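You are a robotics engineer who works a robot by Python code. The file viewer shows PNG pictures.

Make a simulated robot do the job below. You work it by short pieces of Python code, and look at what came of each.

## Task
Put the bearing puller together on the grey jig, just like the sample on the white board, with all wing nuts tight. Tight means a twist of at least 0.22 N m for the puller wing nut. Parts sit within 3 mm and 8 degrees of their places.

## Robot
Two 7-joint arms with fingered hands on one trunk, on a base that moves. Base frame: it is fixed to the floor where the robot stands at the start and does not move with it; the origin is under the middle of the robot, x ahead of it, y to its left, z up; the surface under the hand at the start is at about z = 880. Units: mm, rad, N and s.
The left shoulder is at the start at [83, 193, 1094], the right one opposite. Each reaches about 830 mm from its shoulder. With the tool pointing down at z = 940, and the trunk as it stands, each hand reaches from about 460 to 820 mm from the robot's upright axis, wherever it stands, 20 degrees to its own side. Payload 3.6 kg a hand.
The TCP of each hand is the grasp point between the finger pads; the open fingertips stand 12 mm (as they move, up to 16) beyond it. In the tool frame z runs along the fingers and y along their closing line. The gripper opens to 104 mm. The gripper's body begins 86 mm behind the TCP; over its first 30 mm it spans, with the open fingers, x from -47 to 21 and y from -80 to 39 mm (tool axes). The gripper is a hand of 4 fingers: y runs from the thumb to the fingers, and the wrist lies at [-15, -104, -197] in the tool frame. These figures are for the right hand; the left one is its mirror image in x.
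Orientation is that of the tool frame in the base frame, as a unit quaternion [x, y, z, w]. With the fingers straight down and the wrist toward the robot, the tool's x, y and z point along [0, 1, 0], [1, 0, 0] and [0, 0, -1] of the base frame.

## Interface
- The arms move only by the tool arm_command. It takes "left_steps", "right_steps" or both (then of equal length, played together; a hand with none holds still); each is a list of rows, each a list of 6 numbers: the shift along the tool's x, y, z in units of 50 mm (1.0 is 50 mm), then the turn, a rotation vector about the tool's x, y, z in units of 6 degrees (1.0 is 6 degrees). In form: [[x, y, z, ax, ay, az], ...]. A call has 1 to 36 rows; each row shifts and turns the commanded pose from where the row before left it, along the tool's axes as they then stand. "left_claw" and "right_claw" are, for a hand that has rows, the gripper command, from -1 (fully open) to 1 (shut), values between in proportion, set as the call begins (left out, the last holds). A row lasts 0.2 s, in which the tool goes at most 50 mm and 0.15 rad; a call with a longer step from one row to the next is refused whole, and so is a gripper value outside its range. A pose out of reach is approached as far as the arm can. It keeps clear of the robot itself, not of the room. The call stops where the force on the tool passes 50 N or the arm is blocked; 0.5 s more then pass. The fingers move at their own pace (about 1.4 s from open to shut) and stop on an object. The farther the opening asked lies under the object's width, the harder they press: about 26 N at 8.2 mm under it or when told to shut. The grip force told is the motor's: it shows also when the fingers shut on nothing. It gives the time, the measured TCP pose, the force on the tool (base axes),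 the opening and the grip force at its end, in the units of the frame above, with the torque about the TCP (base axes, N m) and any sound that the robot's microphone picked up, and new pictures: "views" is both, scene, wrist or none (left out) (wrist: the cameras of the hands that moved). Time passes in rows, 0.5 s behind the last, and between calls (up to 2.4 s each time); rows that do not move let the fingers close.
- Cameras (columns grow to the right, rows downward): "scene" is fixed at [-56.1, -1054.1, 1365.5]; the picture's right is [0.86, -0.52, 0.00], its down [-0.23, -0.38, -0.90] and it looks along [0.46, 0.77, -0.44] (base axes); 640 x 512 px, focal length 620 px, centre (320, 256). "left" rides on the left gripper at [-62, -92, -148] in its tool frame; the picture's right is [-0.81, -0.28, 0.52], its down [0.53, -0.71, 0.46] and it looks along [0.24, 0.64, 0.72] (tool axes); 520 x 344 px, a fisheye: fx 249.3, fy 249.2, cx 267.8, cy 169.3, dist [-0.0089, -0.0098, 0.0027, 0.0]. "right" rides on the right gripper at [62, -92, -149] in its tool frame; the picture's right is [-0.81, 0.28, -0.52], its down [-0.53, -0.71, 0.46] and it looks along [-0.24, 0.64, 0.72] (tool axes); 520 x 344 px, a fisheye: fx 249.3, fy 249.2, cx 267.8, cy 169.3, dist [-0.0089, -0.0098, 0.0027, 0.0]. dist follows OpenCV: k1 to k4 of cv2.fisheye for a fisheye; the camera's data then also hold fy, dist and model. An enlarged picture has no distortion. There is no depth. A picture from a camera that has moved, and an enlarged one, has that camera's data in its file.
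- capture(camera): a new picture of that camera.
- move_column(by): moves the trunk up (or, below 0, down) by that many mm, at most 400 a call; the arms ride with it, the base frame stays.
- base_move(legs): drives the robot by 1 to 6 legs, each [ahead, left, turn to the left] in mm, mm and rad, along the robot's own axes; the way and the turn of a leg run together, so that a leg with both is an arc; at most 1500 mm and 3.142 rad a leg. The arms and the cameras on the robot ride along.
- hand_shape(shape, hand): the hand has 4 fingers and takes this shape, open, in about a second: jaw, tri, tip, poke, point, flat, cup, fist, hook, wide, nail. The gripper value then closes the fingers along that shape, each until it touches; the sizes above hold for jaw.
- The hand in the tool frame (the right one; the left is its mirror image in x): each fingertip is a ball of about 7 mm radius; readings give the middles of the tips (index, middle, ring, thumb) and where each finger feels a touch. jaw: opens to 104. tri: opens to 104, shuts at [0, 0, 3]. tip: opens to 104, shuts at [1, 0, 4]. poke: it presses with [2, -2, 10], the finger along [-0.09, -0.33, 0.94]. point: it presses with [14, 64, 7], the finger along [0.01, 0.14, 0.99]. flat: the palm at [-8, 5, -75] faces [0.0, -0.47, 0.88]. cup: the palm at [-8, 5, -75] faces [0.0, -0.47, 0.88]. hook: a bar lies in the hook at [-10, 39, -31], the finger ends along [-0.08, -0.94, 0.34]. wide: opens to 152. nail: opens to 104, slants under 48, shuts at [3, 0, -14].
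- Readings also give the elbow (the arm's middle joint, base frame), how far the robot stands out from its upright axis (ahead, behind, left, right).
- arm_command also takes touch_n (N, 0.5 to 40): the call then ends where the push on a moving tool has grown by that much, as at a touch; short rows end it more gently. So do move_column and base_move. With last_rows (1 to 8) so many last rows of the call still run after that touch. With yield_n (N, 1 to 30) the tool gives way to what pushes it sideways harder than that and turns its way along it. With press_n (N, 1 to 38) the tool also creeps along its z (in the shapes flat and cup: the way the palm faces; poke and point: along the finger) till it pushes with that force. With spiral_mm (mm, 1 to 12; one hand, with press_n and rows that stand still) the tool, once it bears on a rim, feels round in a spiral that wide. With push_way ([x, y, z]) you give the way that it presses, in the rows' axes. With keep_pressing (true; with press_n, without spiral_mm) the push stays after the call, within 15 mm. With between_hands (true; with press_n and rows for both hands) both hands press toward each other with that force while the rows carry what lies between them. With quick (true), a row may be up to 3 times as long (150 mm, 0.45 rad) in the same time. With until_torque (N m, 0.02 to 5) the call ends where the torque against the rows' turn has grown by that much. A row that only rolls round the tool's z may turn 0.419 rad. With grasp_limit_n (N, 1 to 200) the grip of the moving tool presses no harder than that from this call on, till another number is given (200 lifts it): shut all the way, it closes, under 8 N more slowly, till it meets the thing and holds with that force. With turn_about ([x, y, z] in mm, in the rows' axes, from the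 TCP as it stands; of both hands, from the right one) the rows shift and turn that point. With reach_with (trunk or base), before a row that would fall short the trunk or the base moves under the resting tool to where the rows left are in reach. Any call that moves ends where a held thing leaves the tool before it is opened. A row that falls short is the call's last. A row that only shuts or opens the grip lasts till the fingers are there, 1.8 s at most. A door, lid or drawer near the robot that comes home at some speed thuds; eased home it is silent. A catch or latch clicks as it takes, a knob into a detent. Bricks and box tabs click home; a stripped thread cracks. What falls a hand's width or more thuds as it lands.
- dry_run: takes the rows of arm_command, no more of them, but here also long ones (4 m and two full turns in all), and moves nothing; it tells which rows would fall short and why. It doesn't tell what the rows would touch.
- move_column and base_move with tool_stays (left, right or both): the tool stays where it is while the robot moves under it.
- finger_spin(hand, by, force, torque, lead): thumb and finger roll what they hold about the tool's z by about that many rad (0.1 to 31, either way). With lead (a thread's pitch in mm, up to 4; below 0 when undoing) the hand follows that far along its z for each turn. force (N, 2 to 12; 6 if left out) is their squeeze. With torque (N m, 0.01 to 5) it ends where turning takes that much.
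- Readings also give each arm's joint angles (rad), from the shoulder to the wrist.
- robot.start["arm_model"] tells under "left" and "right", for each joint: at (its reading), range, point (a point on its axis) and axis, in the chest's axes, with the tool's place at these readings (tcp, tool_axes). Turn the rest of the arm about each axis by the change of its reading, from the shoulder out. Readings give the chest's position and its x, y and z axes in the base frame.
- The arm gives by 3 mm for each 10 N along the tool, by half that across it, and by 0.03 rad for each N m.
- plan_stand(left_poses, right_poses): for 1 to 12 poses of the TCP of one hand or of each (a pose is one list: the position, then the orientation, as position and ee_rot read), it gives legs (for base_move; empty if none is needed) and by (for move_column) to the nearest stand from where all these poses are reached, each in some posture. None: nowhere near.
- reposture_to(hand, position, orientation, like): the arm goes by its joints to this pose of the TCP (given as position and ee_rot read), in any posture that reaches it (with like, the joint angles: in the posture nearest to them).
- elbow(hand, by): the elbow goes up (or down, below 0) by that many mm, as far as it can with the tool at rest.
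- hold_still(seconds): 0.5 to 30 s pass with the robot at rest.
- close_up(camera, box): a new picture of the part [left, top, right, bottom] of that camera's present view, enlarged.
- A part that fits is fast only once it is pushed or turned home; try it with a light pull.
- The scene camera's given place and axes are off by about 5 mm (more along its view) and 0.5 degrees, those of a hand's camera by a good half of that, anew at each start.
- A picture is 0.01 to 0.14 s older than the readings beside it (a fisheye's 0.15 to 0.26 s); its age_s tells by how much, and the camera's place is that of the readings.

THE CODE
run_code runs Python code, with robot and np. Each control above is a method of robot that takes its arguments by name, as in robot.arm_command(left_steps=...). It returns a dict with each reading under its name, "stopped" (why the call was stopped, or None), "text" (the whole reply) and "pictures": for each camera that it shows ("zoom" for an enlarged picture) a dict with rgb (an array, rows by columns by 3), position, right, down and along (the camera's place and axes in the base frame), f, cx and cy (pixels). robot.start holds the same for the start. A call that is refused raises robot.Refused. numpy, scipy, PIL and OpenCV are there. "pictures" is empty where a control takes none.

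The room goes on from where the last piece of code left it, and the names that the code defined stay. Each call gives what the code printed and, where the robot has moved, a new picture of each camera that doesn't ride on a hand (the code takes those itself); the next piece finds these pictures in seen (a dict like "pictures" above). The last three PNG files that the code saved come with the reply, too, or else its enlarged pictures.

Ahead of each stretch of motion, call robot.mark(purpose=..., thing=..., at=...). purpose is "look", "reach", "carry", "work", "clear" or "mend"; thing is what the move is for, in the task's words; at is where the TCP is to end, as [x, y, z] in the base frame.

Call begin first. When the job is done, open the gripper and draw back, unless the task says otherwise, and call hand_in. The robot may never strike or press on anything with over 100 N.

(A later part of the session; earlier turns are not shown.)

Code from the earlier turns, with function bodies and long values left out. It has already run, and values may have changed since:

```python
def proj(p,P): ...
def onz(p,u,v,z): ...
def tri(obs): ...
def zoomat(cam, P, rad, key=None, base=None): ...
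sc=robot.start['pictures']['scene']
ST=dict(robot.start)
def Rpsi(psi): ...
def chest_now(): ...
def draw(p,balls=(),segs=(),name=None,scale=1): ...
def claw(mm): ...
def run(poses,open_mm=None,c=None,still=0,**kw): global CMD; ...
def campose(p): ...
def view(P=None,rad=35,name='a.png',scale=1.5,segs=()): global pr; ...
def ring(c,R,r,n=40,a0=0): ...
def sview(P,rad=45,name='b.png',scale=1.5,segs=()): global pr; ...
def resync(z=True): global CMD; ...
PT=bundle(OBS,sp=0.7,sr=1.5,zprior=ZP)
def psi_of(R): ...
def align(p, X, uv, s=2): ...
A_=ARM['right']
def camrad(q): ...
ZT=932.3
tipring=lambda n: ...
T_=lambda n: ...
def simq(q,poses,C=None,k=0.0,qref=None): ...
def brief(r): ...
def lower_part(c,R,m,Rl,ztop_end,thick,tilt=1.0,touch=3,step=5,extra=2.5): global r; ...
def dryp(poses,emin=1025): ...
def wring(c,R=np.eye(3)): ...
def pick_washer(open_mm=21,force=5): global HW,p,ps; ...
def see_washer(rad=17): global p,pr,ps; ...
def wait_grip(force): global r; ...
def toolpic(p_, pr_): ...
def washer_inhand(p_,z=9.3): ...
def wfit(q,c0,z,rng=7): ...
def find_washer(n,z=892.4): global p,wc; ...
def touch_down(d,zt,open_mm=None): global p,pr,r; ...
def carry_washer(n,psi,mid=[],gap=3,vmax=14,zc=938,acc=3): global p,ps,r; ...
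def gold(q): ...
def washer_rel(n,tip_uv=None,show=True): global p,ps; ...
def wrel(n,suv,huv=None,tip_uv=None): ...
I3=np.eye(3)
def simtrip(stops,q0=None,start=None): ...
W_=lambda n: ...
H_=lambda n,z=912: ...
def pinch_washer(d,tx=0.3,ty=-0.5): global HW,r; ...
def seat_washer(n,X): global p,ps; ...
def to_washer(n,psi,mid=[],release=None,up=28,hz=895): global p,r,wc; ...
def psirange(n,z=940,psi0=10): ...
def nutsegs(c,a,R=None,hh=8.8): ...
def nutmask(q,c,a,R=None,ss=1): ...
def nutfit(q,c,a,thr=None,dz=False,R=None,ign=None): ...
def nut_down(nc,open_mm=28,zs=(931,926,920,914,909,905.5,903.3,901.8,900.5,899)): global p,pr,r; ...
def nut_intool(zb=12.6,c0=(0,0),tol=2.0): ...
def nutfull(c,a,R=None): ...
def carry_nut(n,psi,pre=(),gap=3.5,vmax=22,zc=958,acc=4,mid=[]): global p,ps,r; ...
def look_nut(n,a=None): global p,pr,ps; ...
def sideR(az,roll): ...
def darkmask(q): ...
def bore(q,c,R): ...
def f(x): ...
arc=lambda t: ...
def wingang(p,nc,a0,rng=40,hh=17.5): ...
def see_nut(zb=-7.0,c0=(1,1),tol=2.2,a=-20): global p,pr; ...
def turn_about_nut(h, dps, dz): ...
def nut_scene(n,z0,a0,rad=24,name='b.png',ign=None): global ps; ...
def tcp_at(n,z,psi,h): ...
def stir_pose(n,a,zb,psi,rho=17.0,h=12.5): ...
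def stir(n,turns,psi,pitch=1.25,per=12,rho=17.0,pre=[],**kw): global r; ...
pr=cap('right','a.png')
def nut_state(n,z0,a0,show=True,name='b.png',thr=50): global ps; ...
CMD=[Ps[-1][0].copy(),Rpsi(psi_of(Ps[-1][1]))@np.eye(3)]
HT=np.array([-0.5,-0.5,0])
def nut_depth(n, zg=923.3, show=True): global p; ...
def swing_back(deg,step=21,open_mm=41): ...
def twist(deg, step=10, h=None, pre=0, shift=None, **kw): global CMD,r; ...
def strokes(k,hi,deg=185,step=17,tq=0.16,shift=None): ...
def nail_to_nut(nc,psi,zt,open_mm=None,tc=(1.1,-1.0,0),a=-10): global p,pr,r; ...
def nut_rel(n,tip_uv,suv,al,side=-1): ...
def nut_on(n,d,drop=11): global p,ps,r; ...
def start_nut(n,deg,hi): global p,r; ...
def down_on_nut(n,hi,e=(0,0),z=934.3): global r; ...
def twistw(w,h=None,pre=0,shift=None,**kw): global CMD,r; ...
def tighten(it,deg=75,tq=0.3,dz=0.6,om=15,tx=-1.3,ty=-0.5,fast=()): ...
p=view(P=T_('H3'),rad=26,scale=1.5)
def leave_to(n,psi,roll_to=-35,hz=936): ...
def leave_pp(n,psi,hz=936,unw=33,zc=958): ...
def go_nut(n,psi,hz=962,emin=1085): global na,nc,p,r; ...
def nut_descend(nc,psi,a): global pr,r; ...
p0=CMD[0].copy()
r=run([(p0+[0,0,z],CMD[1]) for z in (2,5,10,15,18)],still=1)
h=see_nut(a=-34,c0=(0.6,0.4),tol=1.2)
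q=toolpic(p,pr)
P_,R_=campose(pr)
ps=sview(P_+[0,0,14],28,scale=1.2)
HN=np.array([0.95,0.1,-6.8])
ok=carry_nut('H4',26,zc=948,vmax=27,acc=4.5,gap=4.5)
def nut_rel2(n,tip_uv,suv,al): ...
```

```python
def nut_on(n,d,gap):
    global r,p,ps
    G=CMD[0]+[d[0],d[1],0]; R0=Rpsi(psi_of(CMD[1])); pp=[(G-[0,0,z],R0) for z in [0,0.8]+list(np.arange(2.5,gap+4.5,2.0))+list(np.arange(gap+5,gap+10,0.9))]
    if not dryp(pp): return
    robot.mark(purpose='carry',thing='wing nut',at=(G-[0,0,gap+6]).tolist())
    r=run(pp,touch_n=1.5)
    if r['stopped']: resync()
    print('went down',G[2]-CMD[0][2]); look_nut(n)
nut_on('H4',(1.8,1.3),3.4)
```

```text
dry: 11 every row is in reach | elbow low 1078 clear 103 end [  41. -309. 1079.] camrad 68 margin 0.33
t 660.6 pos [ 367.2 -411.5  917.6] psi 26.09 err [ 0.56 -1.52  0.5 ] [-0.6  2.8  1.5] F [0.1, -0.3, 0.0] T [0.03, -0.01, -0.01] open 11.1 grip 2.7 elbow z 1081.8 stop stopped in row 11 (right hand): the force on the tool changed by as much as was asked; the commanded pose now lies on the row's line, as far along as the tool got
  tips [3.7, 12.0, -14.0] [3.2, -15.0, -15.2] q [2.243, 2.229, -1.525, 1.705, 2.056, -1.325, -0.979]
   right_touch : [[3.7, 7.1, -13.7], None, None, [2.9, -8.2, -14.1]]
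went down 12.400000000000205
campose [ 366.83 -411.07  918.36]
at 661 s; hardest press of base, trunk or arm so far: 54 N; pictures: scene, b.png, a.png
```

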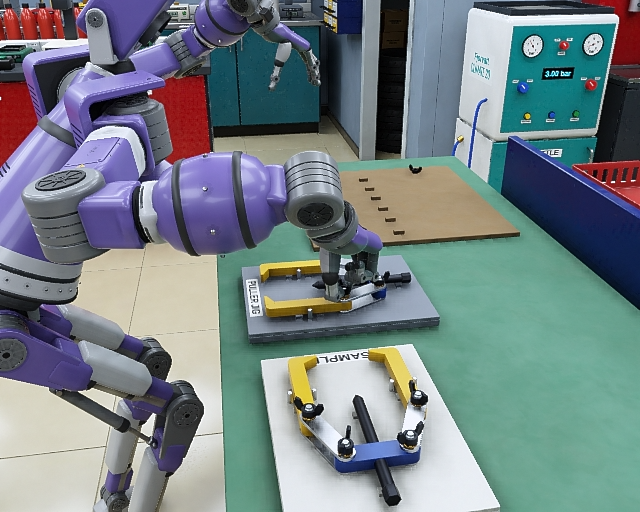

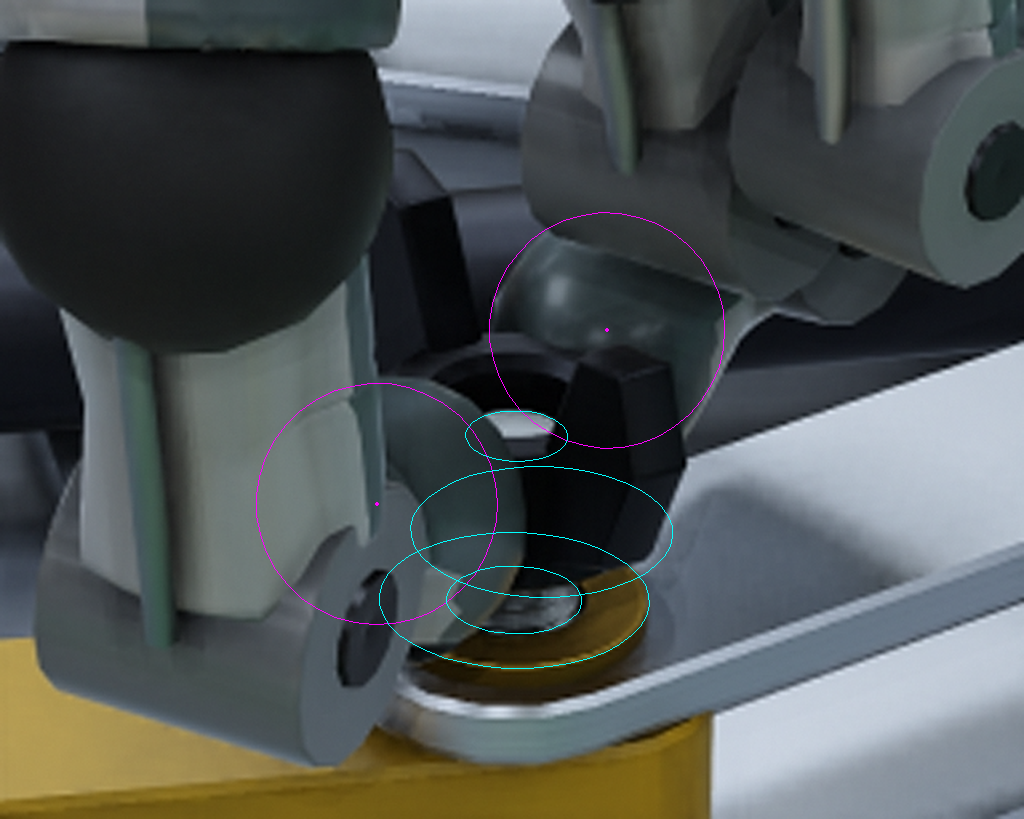

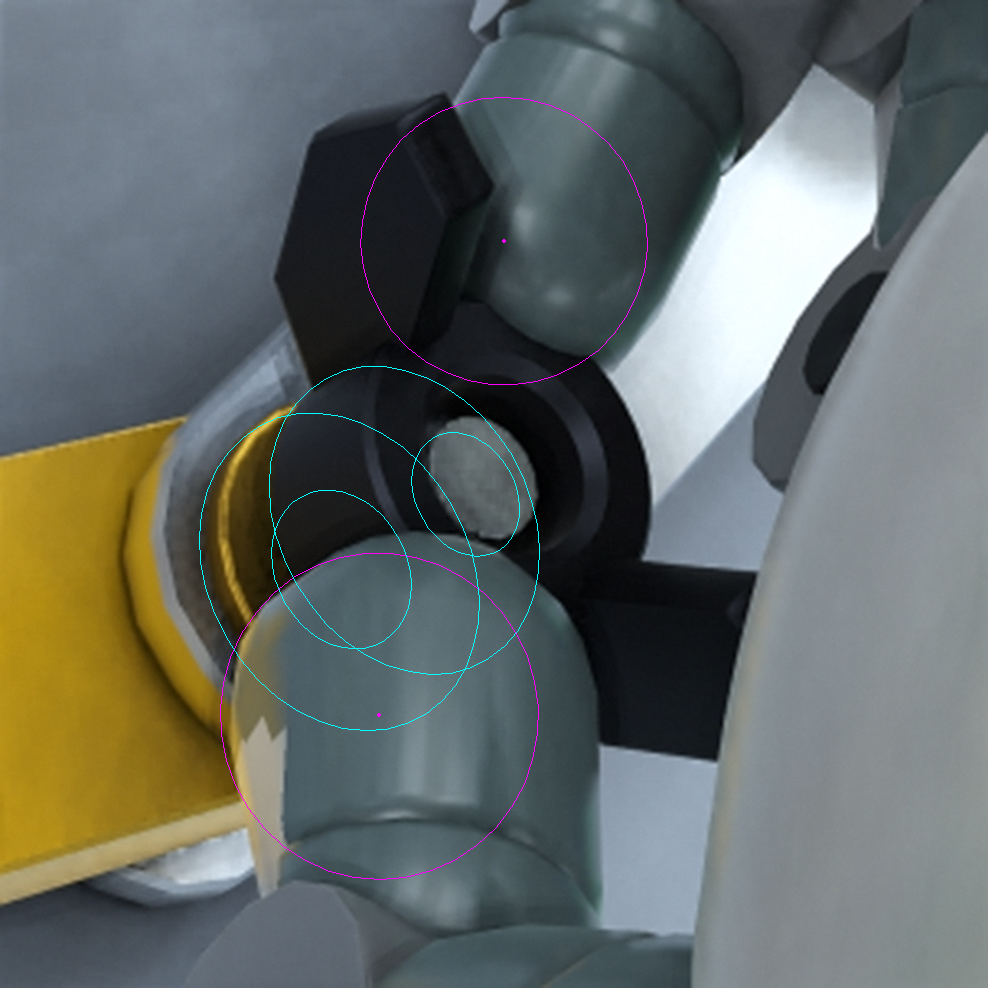

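```python
ok=start_nut('H4',112,32); print(ok,camrad(ST['right_joint angles']))
if ok: zb,wa=nut_depth('H4',925.9)
```

```text
dry: 12 every row is in reach | elbow low 1080 clear 105 end [  55. -314. 1137.] camrad 44 margin 0.15
t 663.6 pos [ 365.6 -410.1  918. ] psi -85.99 err [ 0.24 -1.05  0.4 ] [-9.8 -6.3  0.2] F [-2.3, -1.5, 0.9] T [0.0, -0.03, 0.06] open 11.0 grip 5.4 elbow z 1162.4 stop None
  tips [2.9, 12.3, -13.4] [1.0, -14.2, -15.1] q [1.782, 2.218, -1.321, 2.286, 1.045, -1.459, 1.719]
   right_touch : [[0.0, 7.0, -9.7], None, None, [1.5, -8.1, -14.2]]
dry: 13 every row is in reach | elbow low 1092 clear 117 end [  52. -316. 1092.] camrad 58 margin 0.14
t 667.6 pos [ 365.9 -410.5  956.8] psi 32.26 err [ 1.22 -0.81 -1.2 ] [ 0.8 -2.7  4.5] F [-0.5, -0.3, 0.1] T [0.0, -0.02, 0.02] open 25.0 grip 0.0 elbow z 1092.3 stop None
  tips [2.4, 20.3, -12.8] [1.6, -21.2, -15.0] q [2.189, 2.183, -1.4, 1.642, 2.121, -1.452, -1.045]
t 668.5 pos [ 365.8 -410.4  956.8] psi 32.36 err [ 1.12 -0.71 -1.2 ] [-0.8  2.7  6.3] F [-1.1, 0.0, -0.2] T [-0.01, 0.03, 0.04] open 99.3 grip 0.0 elbow z 1092.3 stop None
  tips [0.1, 56.5, 2.9] [1.3, -58.0, 2.3] q [2.187, 2.182, -1.398, 1.641, 2.122, -1.456, -1.044]
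True 58.327764421980675
tip [ 0.58 -1.09  0.  ] 0.02 nut base 925.98 fit 0.06 across 0.00
wings 167.1302534565904
at 669 s; hardest press of base, trunk or arm so far: 54 N; pictures: scene, a.png
```

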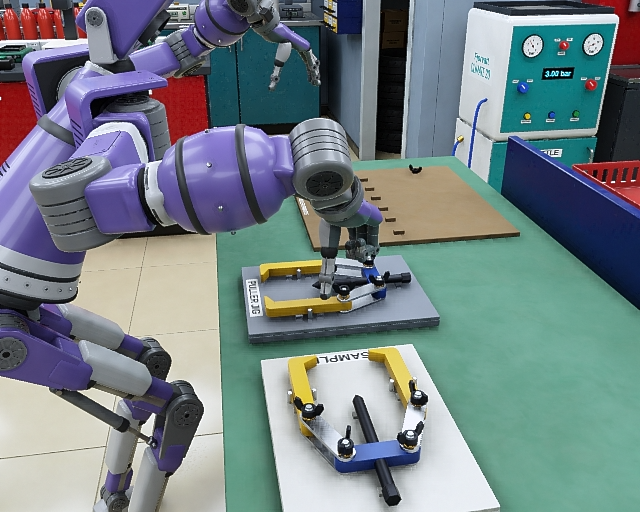

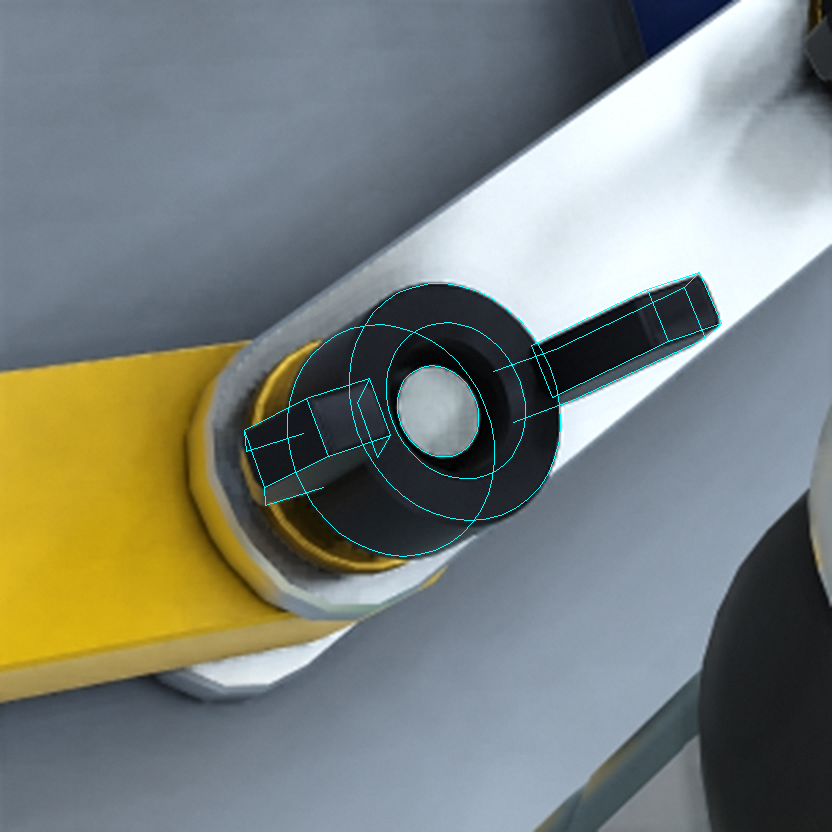

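```python
def swing_back(deg,step=21,open_mm=39): return twist(-deg,step=step,h=HT,pre=1,right_claw=claw(open_mm))
ok=down_on_nut('H4',32,e=(0.4,-0.7))
if ok: ok=twist(170,step=17,h=HT,pre=2,right_claw=1,grasp_limit_n=8,until_torque=0.16)
if ok:
    q_=simq(ST['right_joint angles'],turn_about_nut(HT,np.linspace(18,185,10),np.zeros(10)))[-1][0]; print('camrad at the top',camrad(q_))
    if camrad(q_)>47: ok=swing_back(185) and strokes(1,47)
    else: ok=False
print(ok,camrad(ST['right_joint angles']))
if ok: zb,wa=nut_depth('H4',924.7)
```

```text
dry: 6 every row is in reach | elbow low 1088 clear 113 end [  49. -314. 1089.] camrad 61 margin 0.37
t 672.7 pos [ 366.9 -410.   933.8] psi 32.36 err [ 1.81 -0.63 -0.5 ] [-0.8  2.7  6.3] F [0.5, 0.1, -0.7] T [0.01, -0.01, -0.03] open 41.6 grip 0.0 elbow z 1088.8 stop None
  tips [-0.2, 27.2, 3.7] [-1.1, -28.9, 2.8] q [2.199, 2.196, -1.475, 1.658, 2.115, -1.398, -1.075]
dry: 11 every row is in reach | elbow low 1091 clear 116 end [ 143. -344. 1142.] camrad 84 margin -0.04
t 677.2 pos [ 365.1 -410.3  934.6] psi -138.01 err [0.21 0.46 0.3 ] [-7.1 -1.2 -0.1] F [-2.1, 0.0, 0.6] T [-0.01, 0.03, 0.06] open 8.9 grip 6.9 elbow z 1187.0 stop None
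  tips [1.7, 10.7, 4.4] [-0.2, -13.6, 3.0] q [1.319, 2.005, -0.897, 2.004, 1.442, -1.88, 2.513]
   right_touch : [[0.1, 7.0, 4.3], None, None, [0.4, -9.5, 2.9]]
camrad at the top 51.76582457586361
dry: 10 every row is in reach | elbow low 1111 clear 136 end [  72. -325. 1112.] camrad 51 margin 0.10
t 681.0 pos [ 365.6 -409.8  935.1] psi 47.18 err [ 0.7  -0.45  0.8 ] [ 3.7 -1.5  3.2] F [0.9, 0.1, -0.1] T [0.01, -0.01, 0.0] open 38.9 grip 0.1 elbow z 1105.6 stop None
  tips [0.5, 25.9, 4.0] [-0.3, -28.1, 2.7] q [2.1, 2.115, -1.449, 1.539, 2.227, -1.513, -1.351]
dry: 12 every row is in reach | elbow low 1107 clear 132 end [ 148. -335. 1187.] camrad 80 margin 0.10
t 685.1 pos [ 365.1 -410.3  934.4] psi -137.65 err [0.21 0.46 0.1 ] [-4.5 -0.2  6.2] F [-1.3, 1.7, -1.1] T [0.0, 0.03, 0.08] open 10.9 grip 7.7 elbow z 1212.7 stop None
  tips [1.2, 11.2, 3.7] [-0.8, -13.8, 3.8] q [1.169, 2.065, -0.827, 2.004, 1.497, -1.782, 2.515]
   right_touch : [[0.0, 6.6, 3.9], None, None, [1.3, -10.2, 3.6]]
dry: 10 every row is in reach | elbow low 1117 clear 142 end [  72. -324. 1118.] camrad 53 margin 0.07
t 688.9 pos [ 366.9 -410.9  933.4] psi 47.19 err [ 2.   -1.55 -0.9 ] [-0.3 -6.3  3.2] F [0.0, 1.2, -0.5] T [-0.05, -0.02, 0.02] open 38.8 grip 0.0 elbow z 1115.6 stop None
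  tips [-0.4, 27.3, 3.5] [-0.7, -26.4, 3.3] q [2.044, 2.122, -1.429, 1.545, 2.258, -1.485, -1.368]
True 52.49592151176008
tip [-0.34 -1.08  0.  ] 0.06 nut base 924.74 fit 0.06 across -0.00
wings 13.5
at 689 s; hardest press of base, trunk or arm so far: 54 N; pictures: scene, a.png
```

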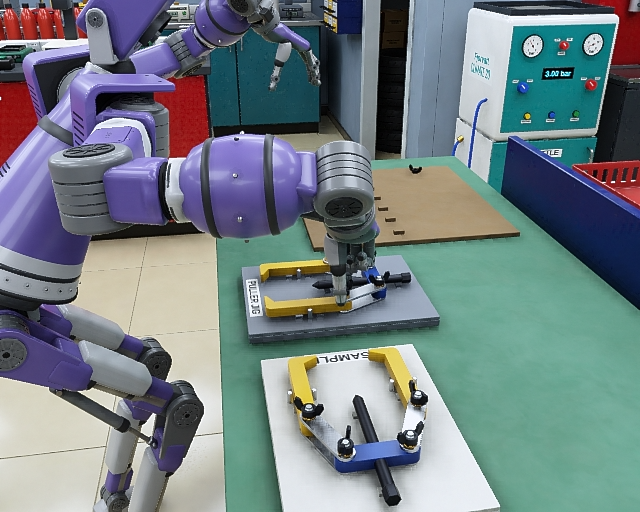

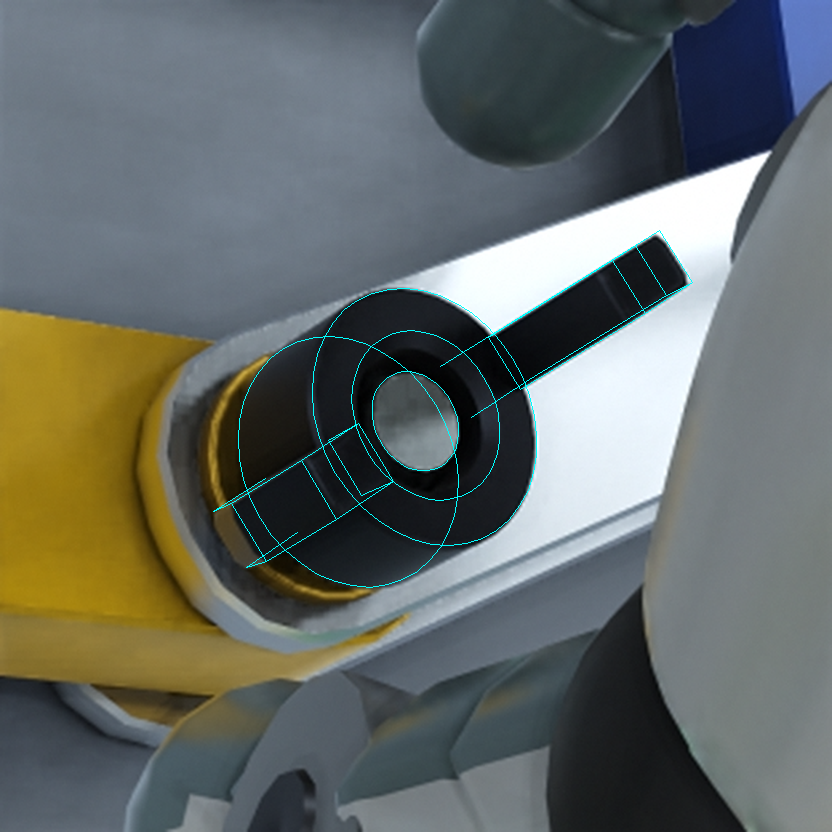

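```python
robot.mark(purpose='work',thing='wing nut',at=CMD[0].tolist())
ok=strokes(5,47,shift=np.array([-0.6,-0.2,0])); print(ok); zb,wa=nut_depth('H4',921.7)
```

```text
dry: 12 every row is in reach | elbow low 1115 clear 140 end [ 158. -320. 1226.] camrad 74 margin 0.06
t 693.3 pos [ 364.9 -410.6  933.5] psi -137.80 err [ 0.61  0.36 -0.8 ] [-7.1 -1.2  3.5] F [-0.3, 1.9, 0.1] T [-0.03, -0.03, 0.07] open 9.5 grip 3.7 elbow z 1221.9 stop None
  tips [1.0, 11.4, 4.4] [-0.3, -13.2, 3.1] q [1.126, 2.086, -0.813, 2.007, 1.513, -1.749, 2.524]
   right_touch : [[0.1, 6.5, 4.8], None, None, [1.9, -8.6, 3.5]]
dry: 10 every row is in reach | elbow low 1118 clear 143 end [  72. -324. 1118.] camrad 53 margin 0.06
t 697.4 pos [ 365.9 -410.4  933.8] psi 47.18 err [ 1.6  -0.85 -0.5 ] [ 4.8 -4.1  3.2] F [0.3, 1.2, -0.2] T [0.0, 0.03, 0.04] open 41.0 grip 0.1 elbow z 1116.2 stop None
  tips [0.2, 27.4, 3.9] [0.1, -28.3, 4.1] q [2.032, 2.121, -1.424, 1.543, 2.267, -1.485, -1.372]
dry: 12 every row is in reach | elbow low 1117 clear 142 end [ 162. -317. 1236.] camrad 73 margin 0.05
t 702.1 pos [ 363.8 -411.1  934.7] psi -137.80 err [-0.49 -0.14  0.4 ] [-0.8 -1.8  3.5] F [-0.8, -0.3, 0.8] T [0.02, -0.01, 0.01] open 10.4 grip 7.3 elbow z 1219.0 stop None
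  tips [0.9, 10.9, 4.0] [0.0, -14.5, 3.5] q [1.127, 2.087, -0.813, 2.004, 1.518, -1.747, 2.517]
   right_touch : [[-0.1, 6.9, 4.0], None, None, [0.7, -10.4, 2.8]]
dry: 10 every row is in reach | elbow low 1117 clear 142 end [  72. -324. 1118.] camrad 53 margin 0.06
t 706.0 pos [ 365.4 -409.   934.5] psi 47.33 err [1.1  0.55 0.2 ] [ 3.  -3.3  5.8] F [0.8, -0.2, -0.4] T [0.0, -0.02, -0.03] open 38.9 grip 0.0 elbow z 1108.8 stop None
  tips [0.7, 26.8, 3.8] [-0.2, -27.3, 4.0] q [2.054, 2.121, -1.424, 1.545, 2.255, -1.499, -1.365]
dry: 12 every row is in reach | elbow low 1112 clear 137 end [ 157. -320. 1223.] camrad 74 margin 0.06
t 710.5 pos [ 365.5 -410.2  932.8] psi -137.90 err [ 1.21  0.76 -1.5 ] [-5.9 -8.3  1.7] F [0.7, 2.3, -0.4] T [0.04, 0.0, 0.06] open 10.5 grip 8.1 elbow z 1221.1 stop None
  tips [1.0, 12.3, 3.9] [0.6, -13.6, 3.2] q [1.133, 2.087, -0.822, 2.011, 1.511, -1.742, 2.524]
   right_touch : [[0.1, 8.2, 4.4], None, None, [1.1, -8.8, 2.7]]
dry: 10 every row is in reach | elbow low 1118 clear 143 end [  72. -324. 1118.] camrad 53 margin 0.06
t 714.3 pos [ 364.  -409.8  934.4] psi 47.29 err [-0.3  -0.25  0.1 ] [ 4.1 -5.9  5.1] F [0.3, 0.2, -1.4] T [0.05, -0.01, 0.01] open 39.0 grip 0.0 elbow z 1114.7 stop None
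  tips [0.1, 25.5, 4.1] [0.5, -27.2, 2.8] q [2.033, 2.128, -1.422, 1.546, 2.267, -1.485, -1.375]
dry: 12 every row is in reach | elbow low 1117 clear 142 end [ 163. -315. 1237.] camrad 72 margin 0.05
t 718.8 pos [ 365.1 -411.4  934.1] psi -137.65 err [ 0.81 -0.44 -0.2 ] [-1.6 -3.7  6.2] F [-0.2, 1.2, 0.5] T [0.03, 0.01, 0.04] open 13.6 grip 3.3 elbow z 1220.3 stop None
  tips [0.7, 12.6, 4.8] [-0.4, -13.9, 3.1] q [1.115, 2.091, -0.81, 2.005, 1.52, -1.737, 2.52]
   right_touch : [[0.7, 8.6, 2.7], None, None, [1.0, -9.4, 2.5]]
dry: 10 every row is in reach | elbow low 1118 clear 143 end [  72. -324. 1118.] camrad 53 margin 0.06
t 722.6 pos [ 367.  -409.3  934.7] psi 47.33 err [2.7  0.25 0.4 ] [ 2.3 -5.2  5.8] F [-0.3, 0.1, 0.3] T [0.03, 0.0, 0.0] open 39.1 grip 0.1 elbow z 1116.5 stop None
  tips [0.7, 27.3, 4.5] [-0.2, -28.3, 2.6] q [2.035, 2.119, -1.428, 1.543, 2.264, -1.487, -1.375]
dry: 12 every row is in reach | elbow low 1118 clear 143 end [ 160. -320. 1230.] camrad 74 margin 0.06
t 727.2 pos [ 364.7 -411.   935.1] psi -137.65 err [ 0.41 -0.04  0.8 ] [-3.3 -7.3  6.2] F [-2.4, 1.3, 2.6] T [0.0, 0.06, 0.01] open 8.5 grip 8.2 elbow z 1222.7 stop None
  tips [1.2, 10.6, 3.8] [-0.6, -14.3, 2.9] q [1.115, 2.091, -0.812, 2.002, 1.518, -1.737, 2.519]
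   right_touch : [[0.1, 6.1, 4.9], None, None, [0.0, -10.5, 3.9]]
dry: 10 every row is in reach | elbow low 1120 clear 145 end [  71. -325. 1120.] camrad 53 margin 0.07
t 731.1 pos [ 365.8 -408.5  934.8] psi 47.55 err [1.5  1.05 0.5 ] [-2.2 -5.6  9.5] F [0.3, 0.2, 0.4] T [0.01, 0.01, 0.02] open 40.9 grip 0.0 elbow z 1115.9 stop None
  tips [0.9, 27.3, 4.6] [0.1, -28.1, 2.6] q [2.025, 2.124, -1.417, 1.548, 2.269, -1.482, -1.377]
True
tip [ 1.86 -0.37  0.  ] 0.02 nut base 921.70 fit 0.05 across 0.00
wings 17.500000000000142
at 731 s; hardest press of base, trunk or arm so far: 54 N; pictures: scene, a.png
```

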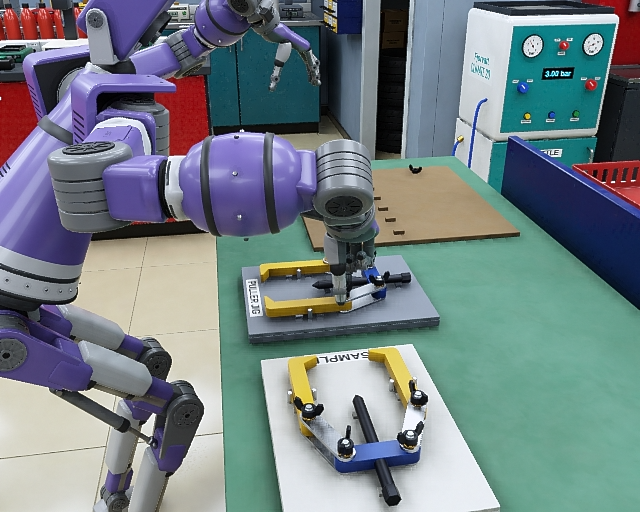

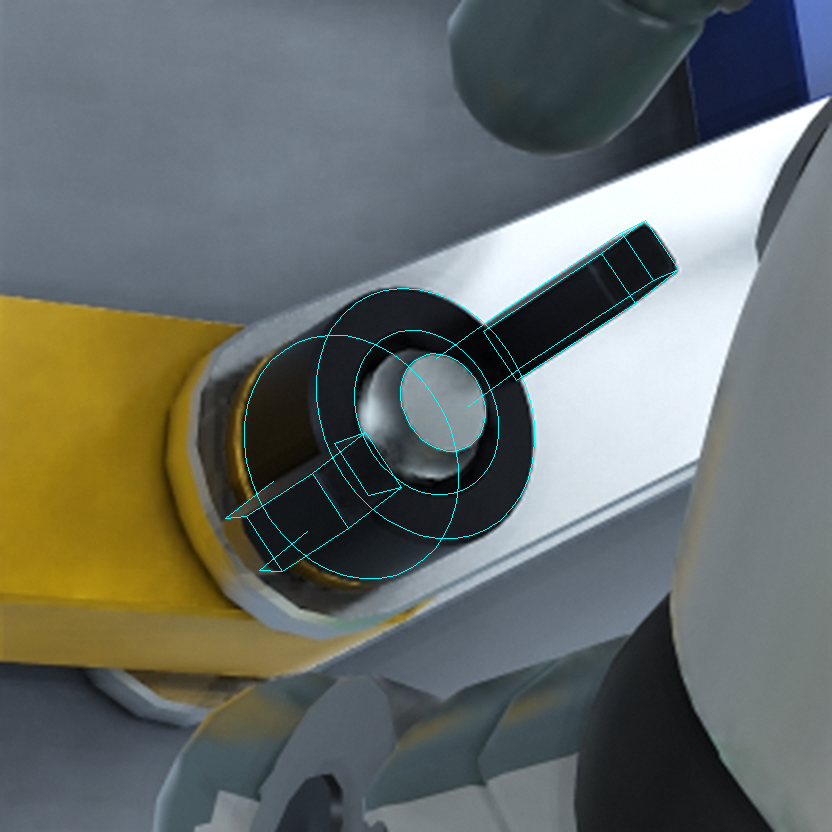

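```python
robot.mark(purpose='work',thing='wing nut',at=CMD[0].tolist())
ok=twistw([8]+[16]*7+[12,10,8]+[6]*8,pre=2,shift=np.array([0,-0.3,-0.5]),right_claw=claw(12.5),grasp_limit_n=20,until_torque=0.3)
p=view(P=T_('H4'),rad=26,scale=1.3); cN=PT['H4']*[1,1,0]+[0,0,921.1]
ps=zoomat('scene',T_('H4'),26,base=sc); wa=wingang(ps,cN,18,rng=25); print(wa); draw(ps,(),nutsegs(cN,wa),name='b.png',scale=1.5);
```

```text
dry: 19 every row is in reach | elbow low 1118 clear 143 end [ 177. -321. 1230.] camrad 80 margin 0.04
t 736.4 pos [ 365.2 -412.5  937.5] psi -150.41 err [ 1.07 -1.26  3.7 ] [-7.2 -0.4 10.2] F [2.9, -1.9, 7.7] T [-0.06, -0.03, 0.14] open 11.8 grip 0.9 elbow z 1236.6 stop None
  tips [2.5, 8.2, 3.3] [-4.7, -16.1, 3.1] q [0.944, 2.107, -0.712, 1.897, 1.669, -1.74, 2.658]
   right_touch : [[-0.7, 6.8, 8.5], None, None, [0.1, -14.9, 0.4]]
12.5
at 736 s; hardest press of base, trunk or arm so far: 54 N; pictures: scene, a.png, b.png
```

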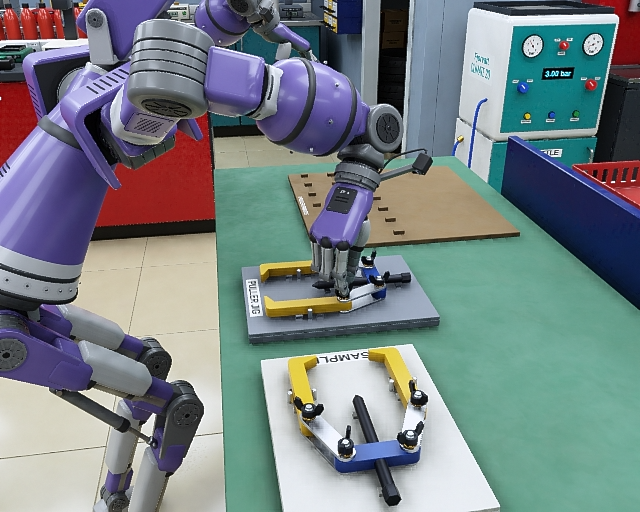

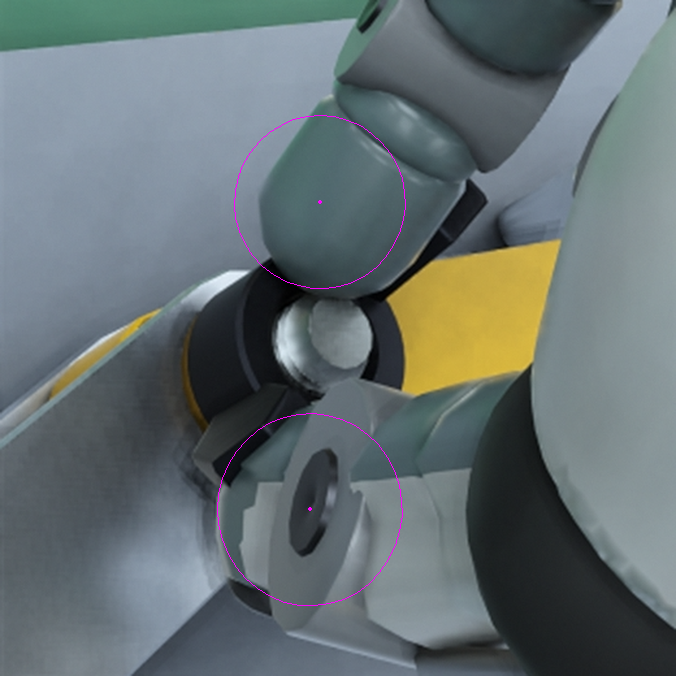

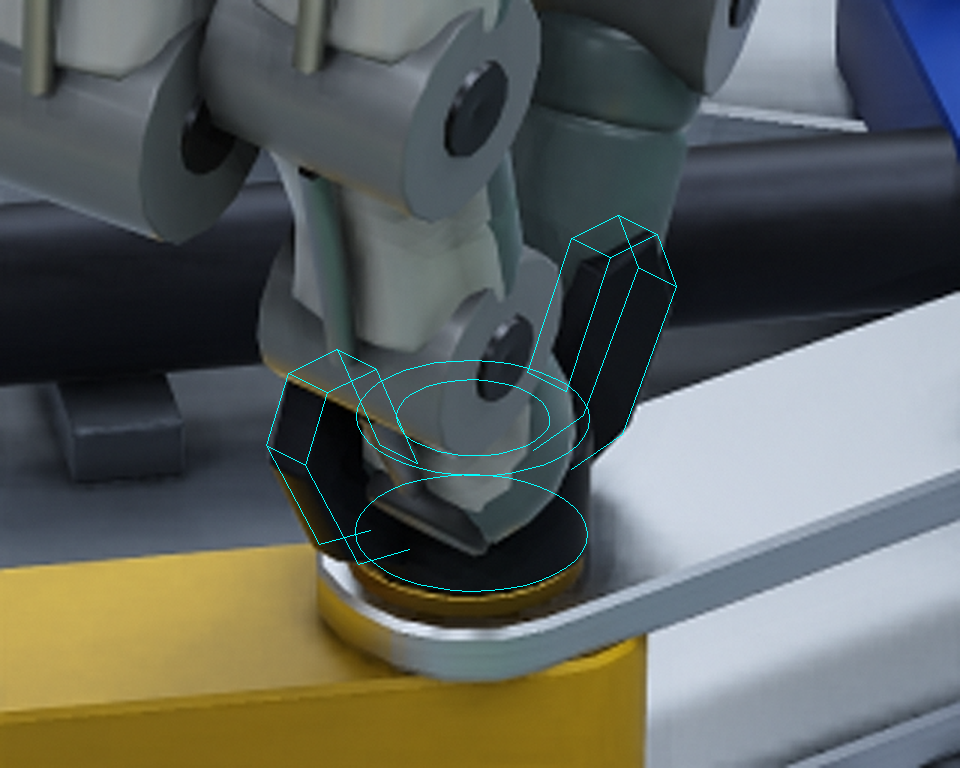

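```python
robot.mark(purpose='work',thing='wing nut',at=CMD[0].tolist())
tot=45-psi_of(CMD[1]); w=np.array([10,15,18]+[21]*6+[18,10],float); w*=tot/w.sum()
ok=twistw(-w,right_claw=claw(39)); print(ok,camrad(ST['right_joint angles'])); p=view(P=T_('H4'),rad=22,scale=1.6,segs=[tipring('H4')]+nutsegs(cN,12.5))
P_,R_=campose(pr); print(P_,CMD[0])
```

```text
dry: 11 every row is in reach | elbow low 1123 clear 148 end [  69. -322. 1124.] camrad 56 margin 0.04
t 740.1 pos [ 364.  -410.3  933.6] psi 45.44 err [-0.33 -0.45 -0.2 ] [ 1.1 -2.6  7.7] F [0.4, -0.6, -0.3] T [0.01, -0.04, 0.05] open 37.5 grip 0.0 elbow z 1119.0 stop None
  tips [0.1, 26.3, 3.8] [0.0, -28.3, 3.3] q [2.0, 2.138, -1.417, 1.559, 2.281, -1.449, -1.36]
True 55.11972752421378
[ 365.42 -409.28  933.6 ] [ 364.33 -409.85  933.8 ]
at 740 s; hardest press of base, trunk or arm so far: 54 N; pictures: scene, a.png
```

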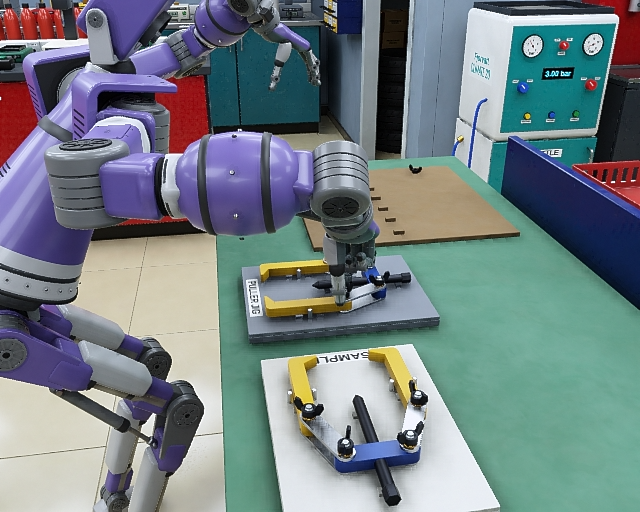

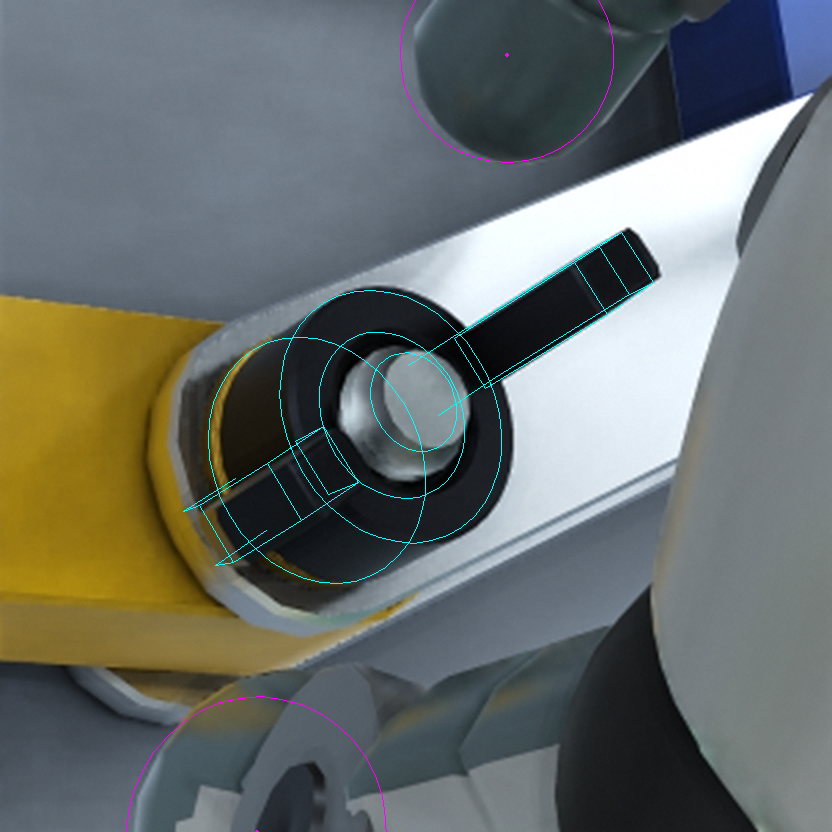

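```python
ct=onz(p,427/1.6,398/1.6,ZT); it=R_.T@(ct-P_); print('axis in tool',it)
ok=tighten(it,deg=75,tq=0.36,dz=-0.3,om=16,tx=-0.8)
def bolt_torque(n):
    P=np.array(r['right_position']); F=np.array(r['right_force']); d=(P-PT[n])/1000; print('torque about the bolt %.3f'%(r['right_ft_torque'][2]+d[0]*F[1]-d[1]*F[0]))
bolt_torque('H4')
p=view(P=T_('H4'),rad=26,scale=1.3)
ps=zoomat('scene',T_('H4'),26,base=sc); wa=wingang(ps,cN,-25,rng=30); print(wa); draw(ps,(),nutsegs(cN,wa),name='b.png',scale=1.5);
```

```text
axis in tool [-0.87 -0.74  1.3 ]
shift [-0.12 -0.22 -0.3 ]
dry: 25 every row is in reach | elbow low 1121 clear 146 end [  31. -253. 1249.] camrad 80 margin 0.06
t 749.2 pos [ 367.4 -407.2  933.1] psi -24.24 err [ 2.15  3.35 -0.4 ] [  5.5  -1.5 100.5] F [0.0, 2.0, 0.3] T [0.01, 0.01, 0.27] open 15.4 grip 0.1 elbow z 1230.6 stop stopped in row 27 (right hand): the torque grew by the amount asked; the commanded pose is now the measured one
  tips [1.6, 13.2, 4.6] [-9.4, -18.3, 1.4] q [1.545, 2.489, -1.363, 2.11, 1.827, -0.545, 0.119]
   right_touch : [[-2.1, 13.4, 2.6], None, None, [-5.1, -18.4, 0.8]]
reinit [ 367.4 -407.2  933.1] [ 367.21 -406.84  934.13] -24.327715951415733 [ 0. -0. -1.]
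torque about the bolt 0.276
-29.0
at 749 s; hardest press of base, trunk or arm so far: 54 N; pictures: scene, a.png, b.png
```

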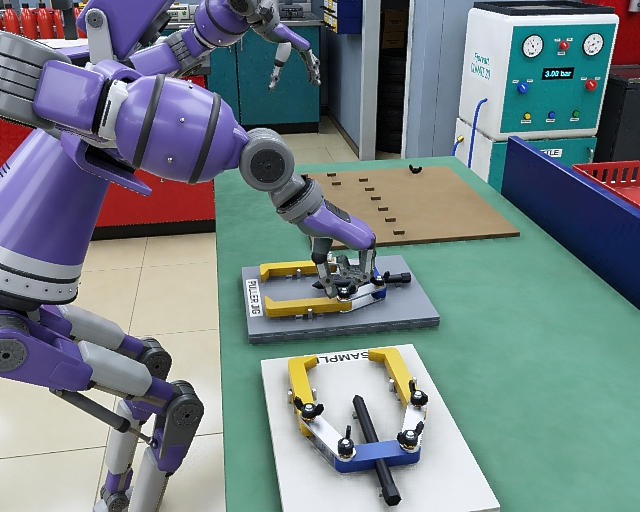

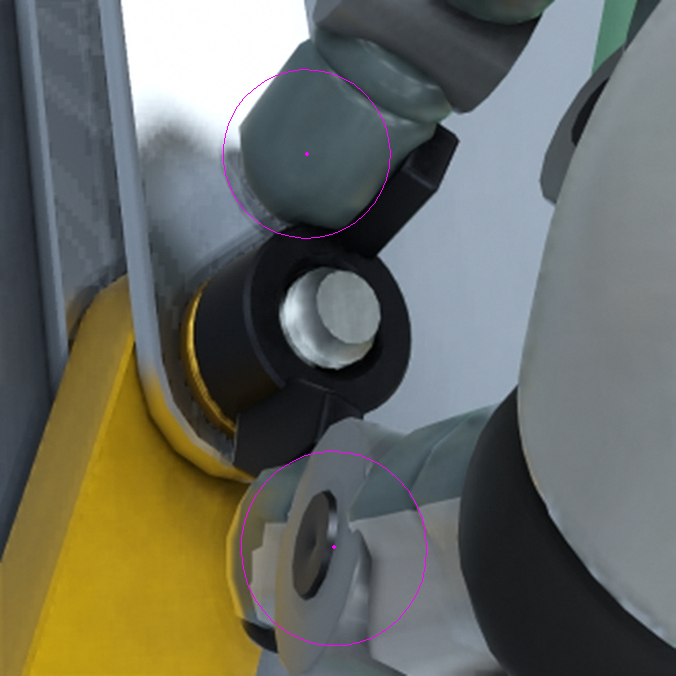

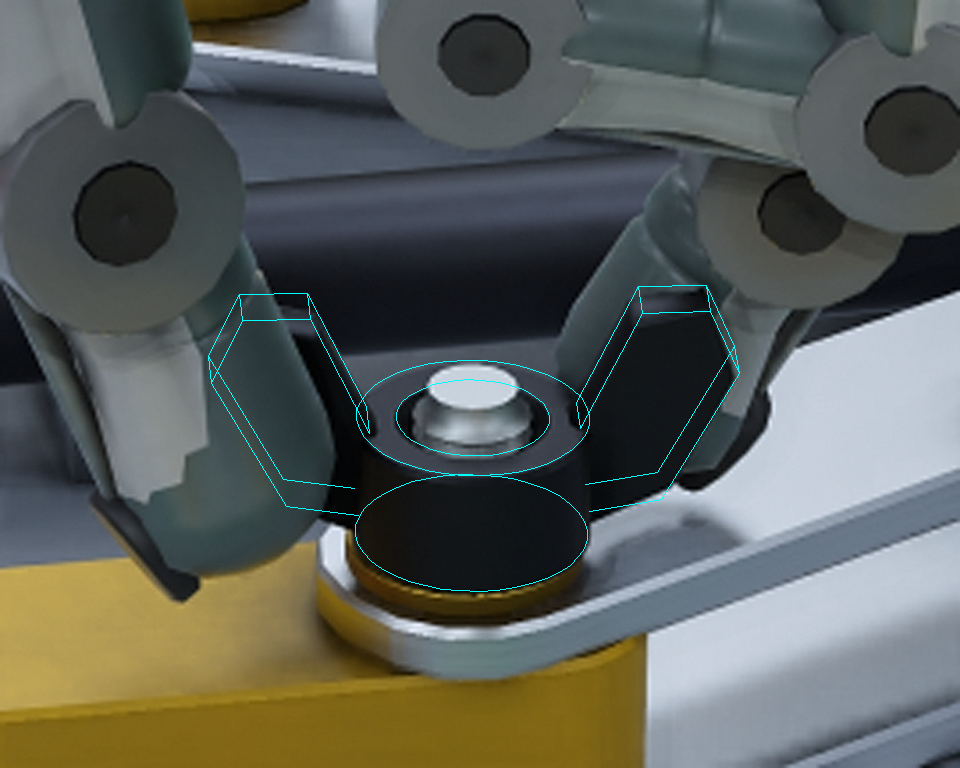

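```python
for psi in (20,30,40):
    pp,G=leave_pp('N4',psi,hz=962,zc=968); print(psi,G,len(pp)); dryp(pp,emin=1040)
    o=simq(ST['right_joint angles'],pp+[(np.array([G[0],G[1],882]),Rpsi(psi))]); print([ (int(x[1][0]),int(x[1][1]),int(x[1][2])) for x in o[::3]], o[-1][1].round(), o[-1][0].round(2))
print(A_.lo,A_.hi); print(chest_now())
print(ST['text'] if 'text' in ST else ST.keys())
```

```text
20 [849.62  30.81 962.  ] 23
dry: 23 every row is in reach | elbow low 1037 clear -2 end [ 501. -119. 1068.] camrad 91 margin 0.11
[(13, -264, 1207), (14, -283, 1159), (37, -297, 1164), (111, -329, 1171), (230, -350, 1107), (364, -300, 1041), (454, -212, 1041), (498, -126, 1065)] [ 493. -125. 1026.] [ 1.86  0.39 -0.96  0.97  0.97 -1.17  0.13]
30 [849.72  31.05 962.  ] 23
dry: 23 every row is in reach | elbow low 1044 clear 4 end [ 502. -118. 1077.] camrad 90 margin 0.11
[(13, -264, 1207), (14, -283, 1159), (37, -298, 1162), (113, -332, 1164), (232, -350, 1105), (362, -302, 1048), (454, -215, 1048), (499, -125, 1073)] [ 495. -123. 1034.] [ 1.89  0.38 -0.98  0.88  1.14 -1.14 -0.13]
40 [849.77  31.3  962.  ] 23
dry: 23 every row is in reach | elbow low 1051 clear 11 end [ 505. -107. 1089.] camrad 85 margin 0.11
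[(13, -264, 1207), (14, -283, 1159), (38, -299, 1160), (116, -334, 1158), (236, -349, 1102), (364, -302, 1054), (456, -213, 1056), (502, -116, 1085)] [ 500. -113. 1045.] [ 1.93  0.35 -1.    0.74  1.31 -1.14 -0.41]
[-1.15 -0.4  -2.57  0.03 -2.86 -2.01 -3.  ] [2.97 2.57 2.57 2.51 2.86 2.01 3.  ]
(array([[ 0.84, -0.04,  0.54],
       [ 0.03,  1.  ,  0.02],
       [-0.54, -0.  ,  0.84]]), array([ 175.7,  153. , 1105.4]))
t: 0.0
left_position: [535.4, 66.9, 1082.6]
left_ee_rot: [0.707, 0.707, 0.0, 0.0]
left_force: [-0.6, 0.3, 0.2]
left_ft_torque: [0.04, 0.0, -0.02]
left_opening: 103.6
left_finger_force: 0.1
left_shape: jaw
left_fingertips: [[-5.9, 58.1, 3.7], [10.8, 58.6, 4.2], [27.9, 59.5, -0.1], [-0.4, -59.5, 2.3]]
left_joint angles: [2.236, 0.515, -1.059, 1.852, -1.993, 1.883, -1.998]
left_elbow: [367.9, 324.8, 1133.2]
right_position: [370.4, -342.6, 1114.8]
right_ee_rot: [0.707, 0.707, 0.0, 0.0]
right_force: [0.5, 0.0, -0.4]
right_ft_torque: [0.0, 0.01, 0.01]
right_opening: 103.7
right_finger_force: 0.0
right_shape: jaw
right_fingertips: [[5.8, 57.5, 3.1], [-10.9, 58.4, 4.1], [-28.0, 58.9, 0.1], [-0.2, -60.1, 2.4]]
right_joint angles: [1.213, 2.248, -0.187, 2.185, 2.077, -1.061, 0.417]
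right_elbow: [-6.9, -439.0, 1266.1]
trunk travel left (down, up): [-325.0, 211.0]
robot x, y, heading: [0.3, -5.8, 0.001]
stands out: [610.0, 279.0, 396.0, 515.0]
chest position: [66.0, 0.6, 1105.4]
chest axes: [[0.8388, 0.0, -0.5444], [0.0, 1.0, 0.0], [0.5444, 0.0, 0.8388]]
at 749 s; hardest press of base, trunk or arm so far: 54 N; pictures: scene
```

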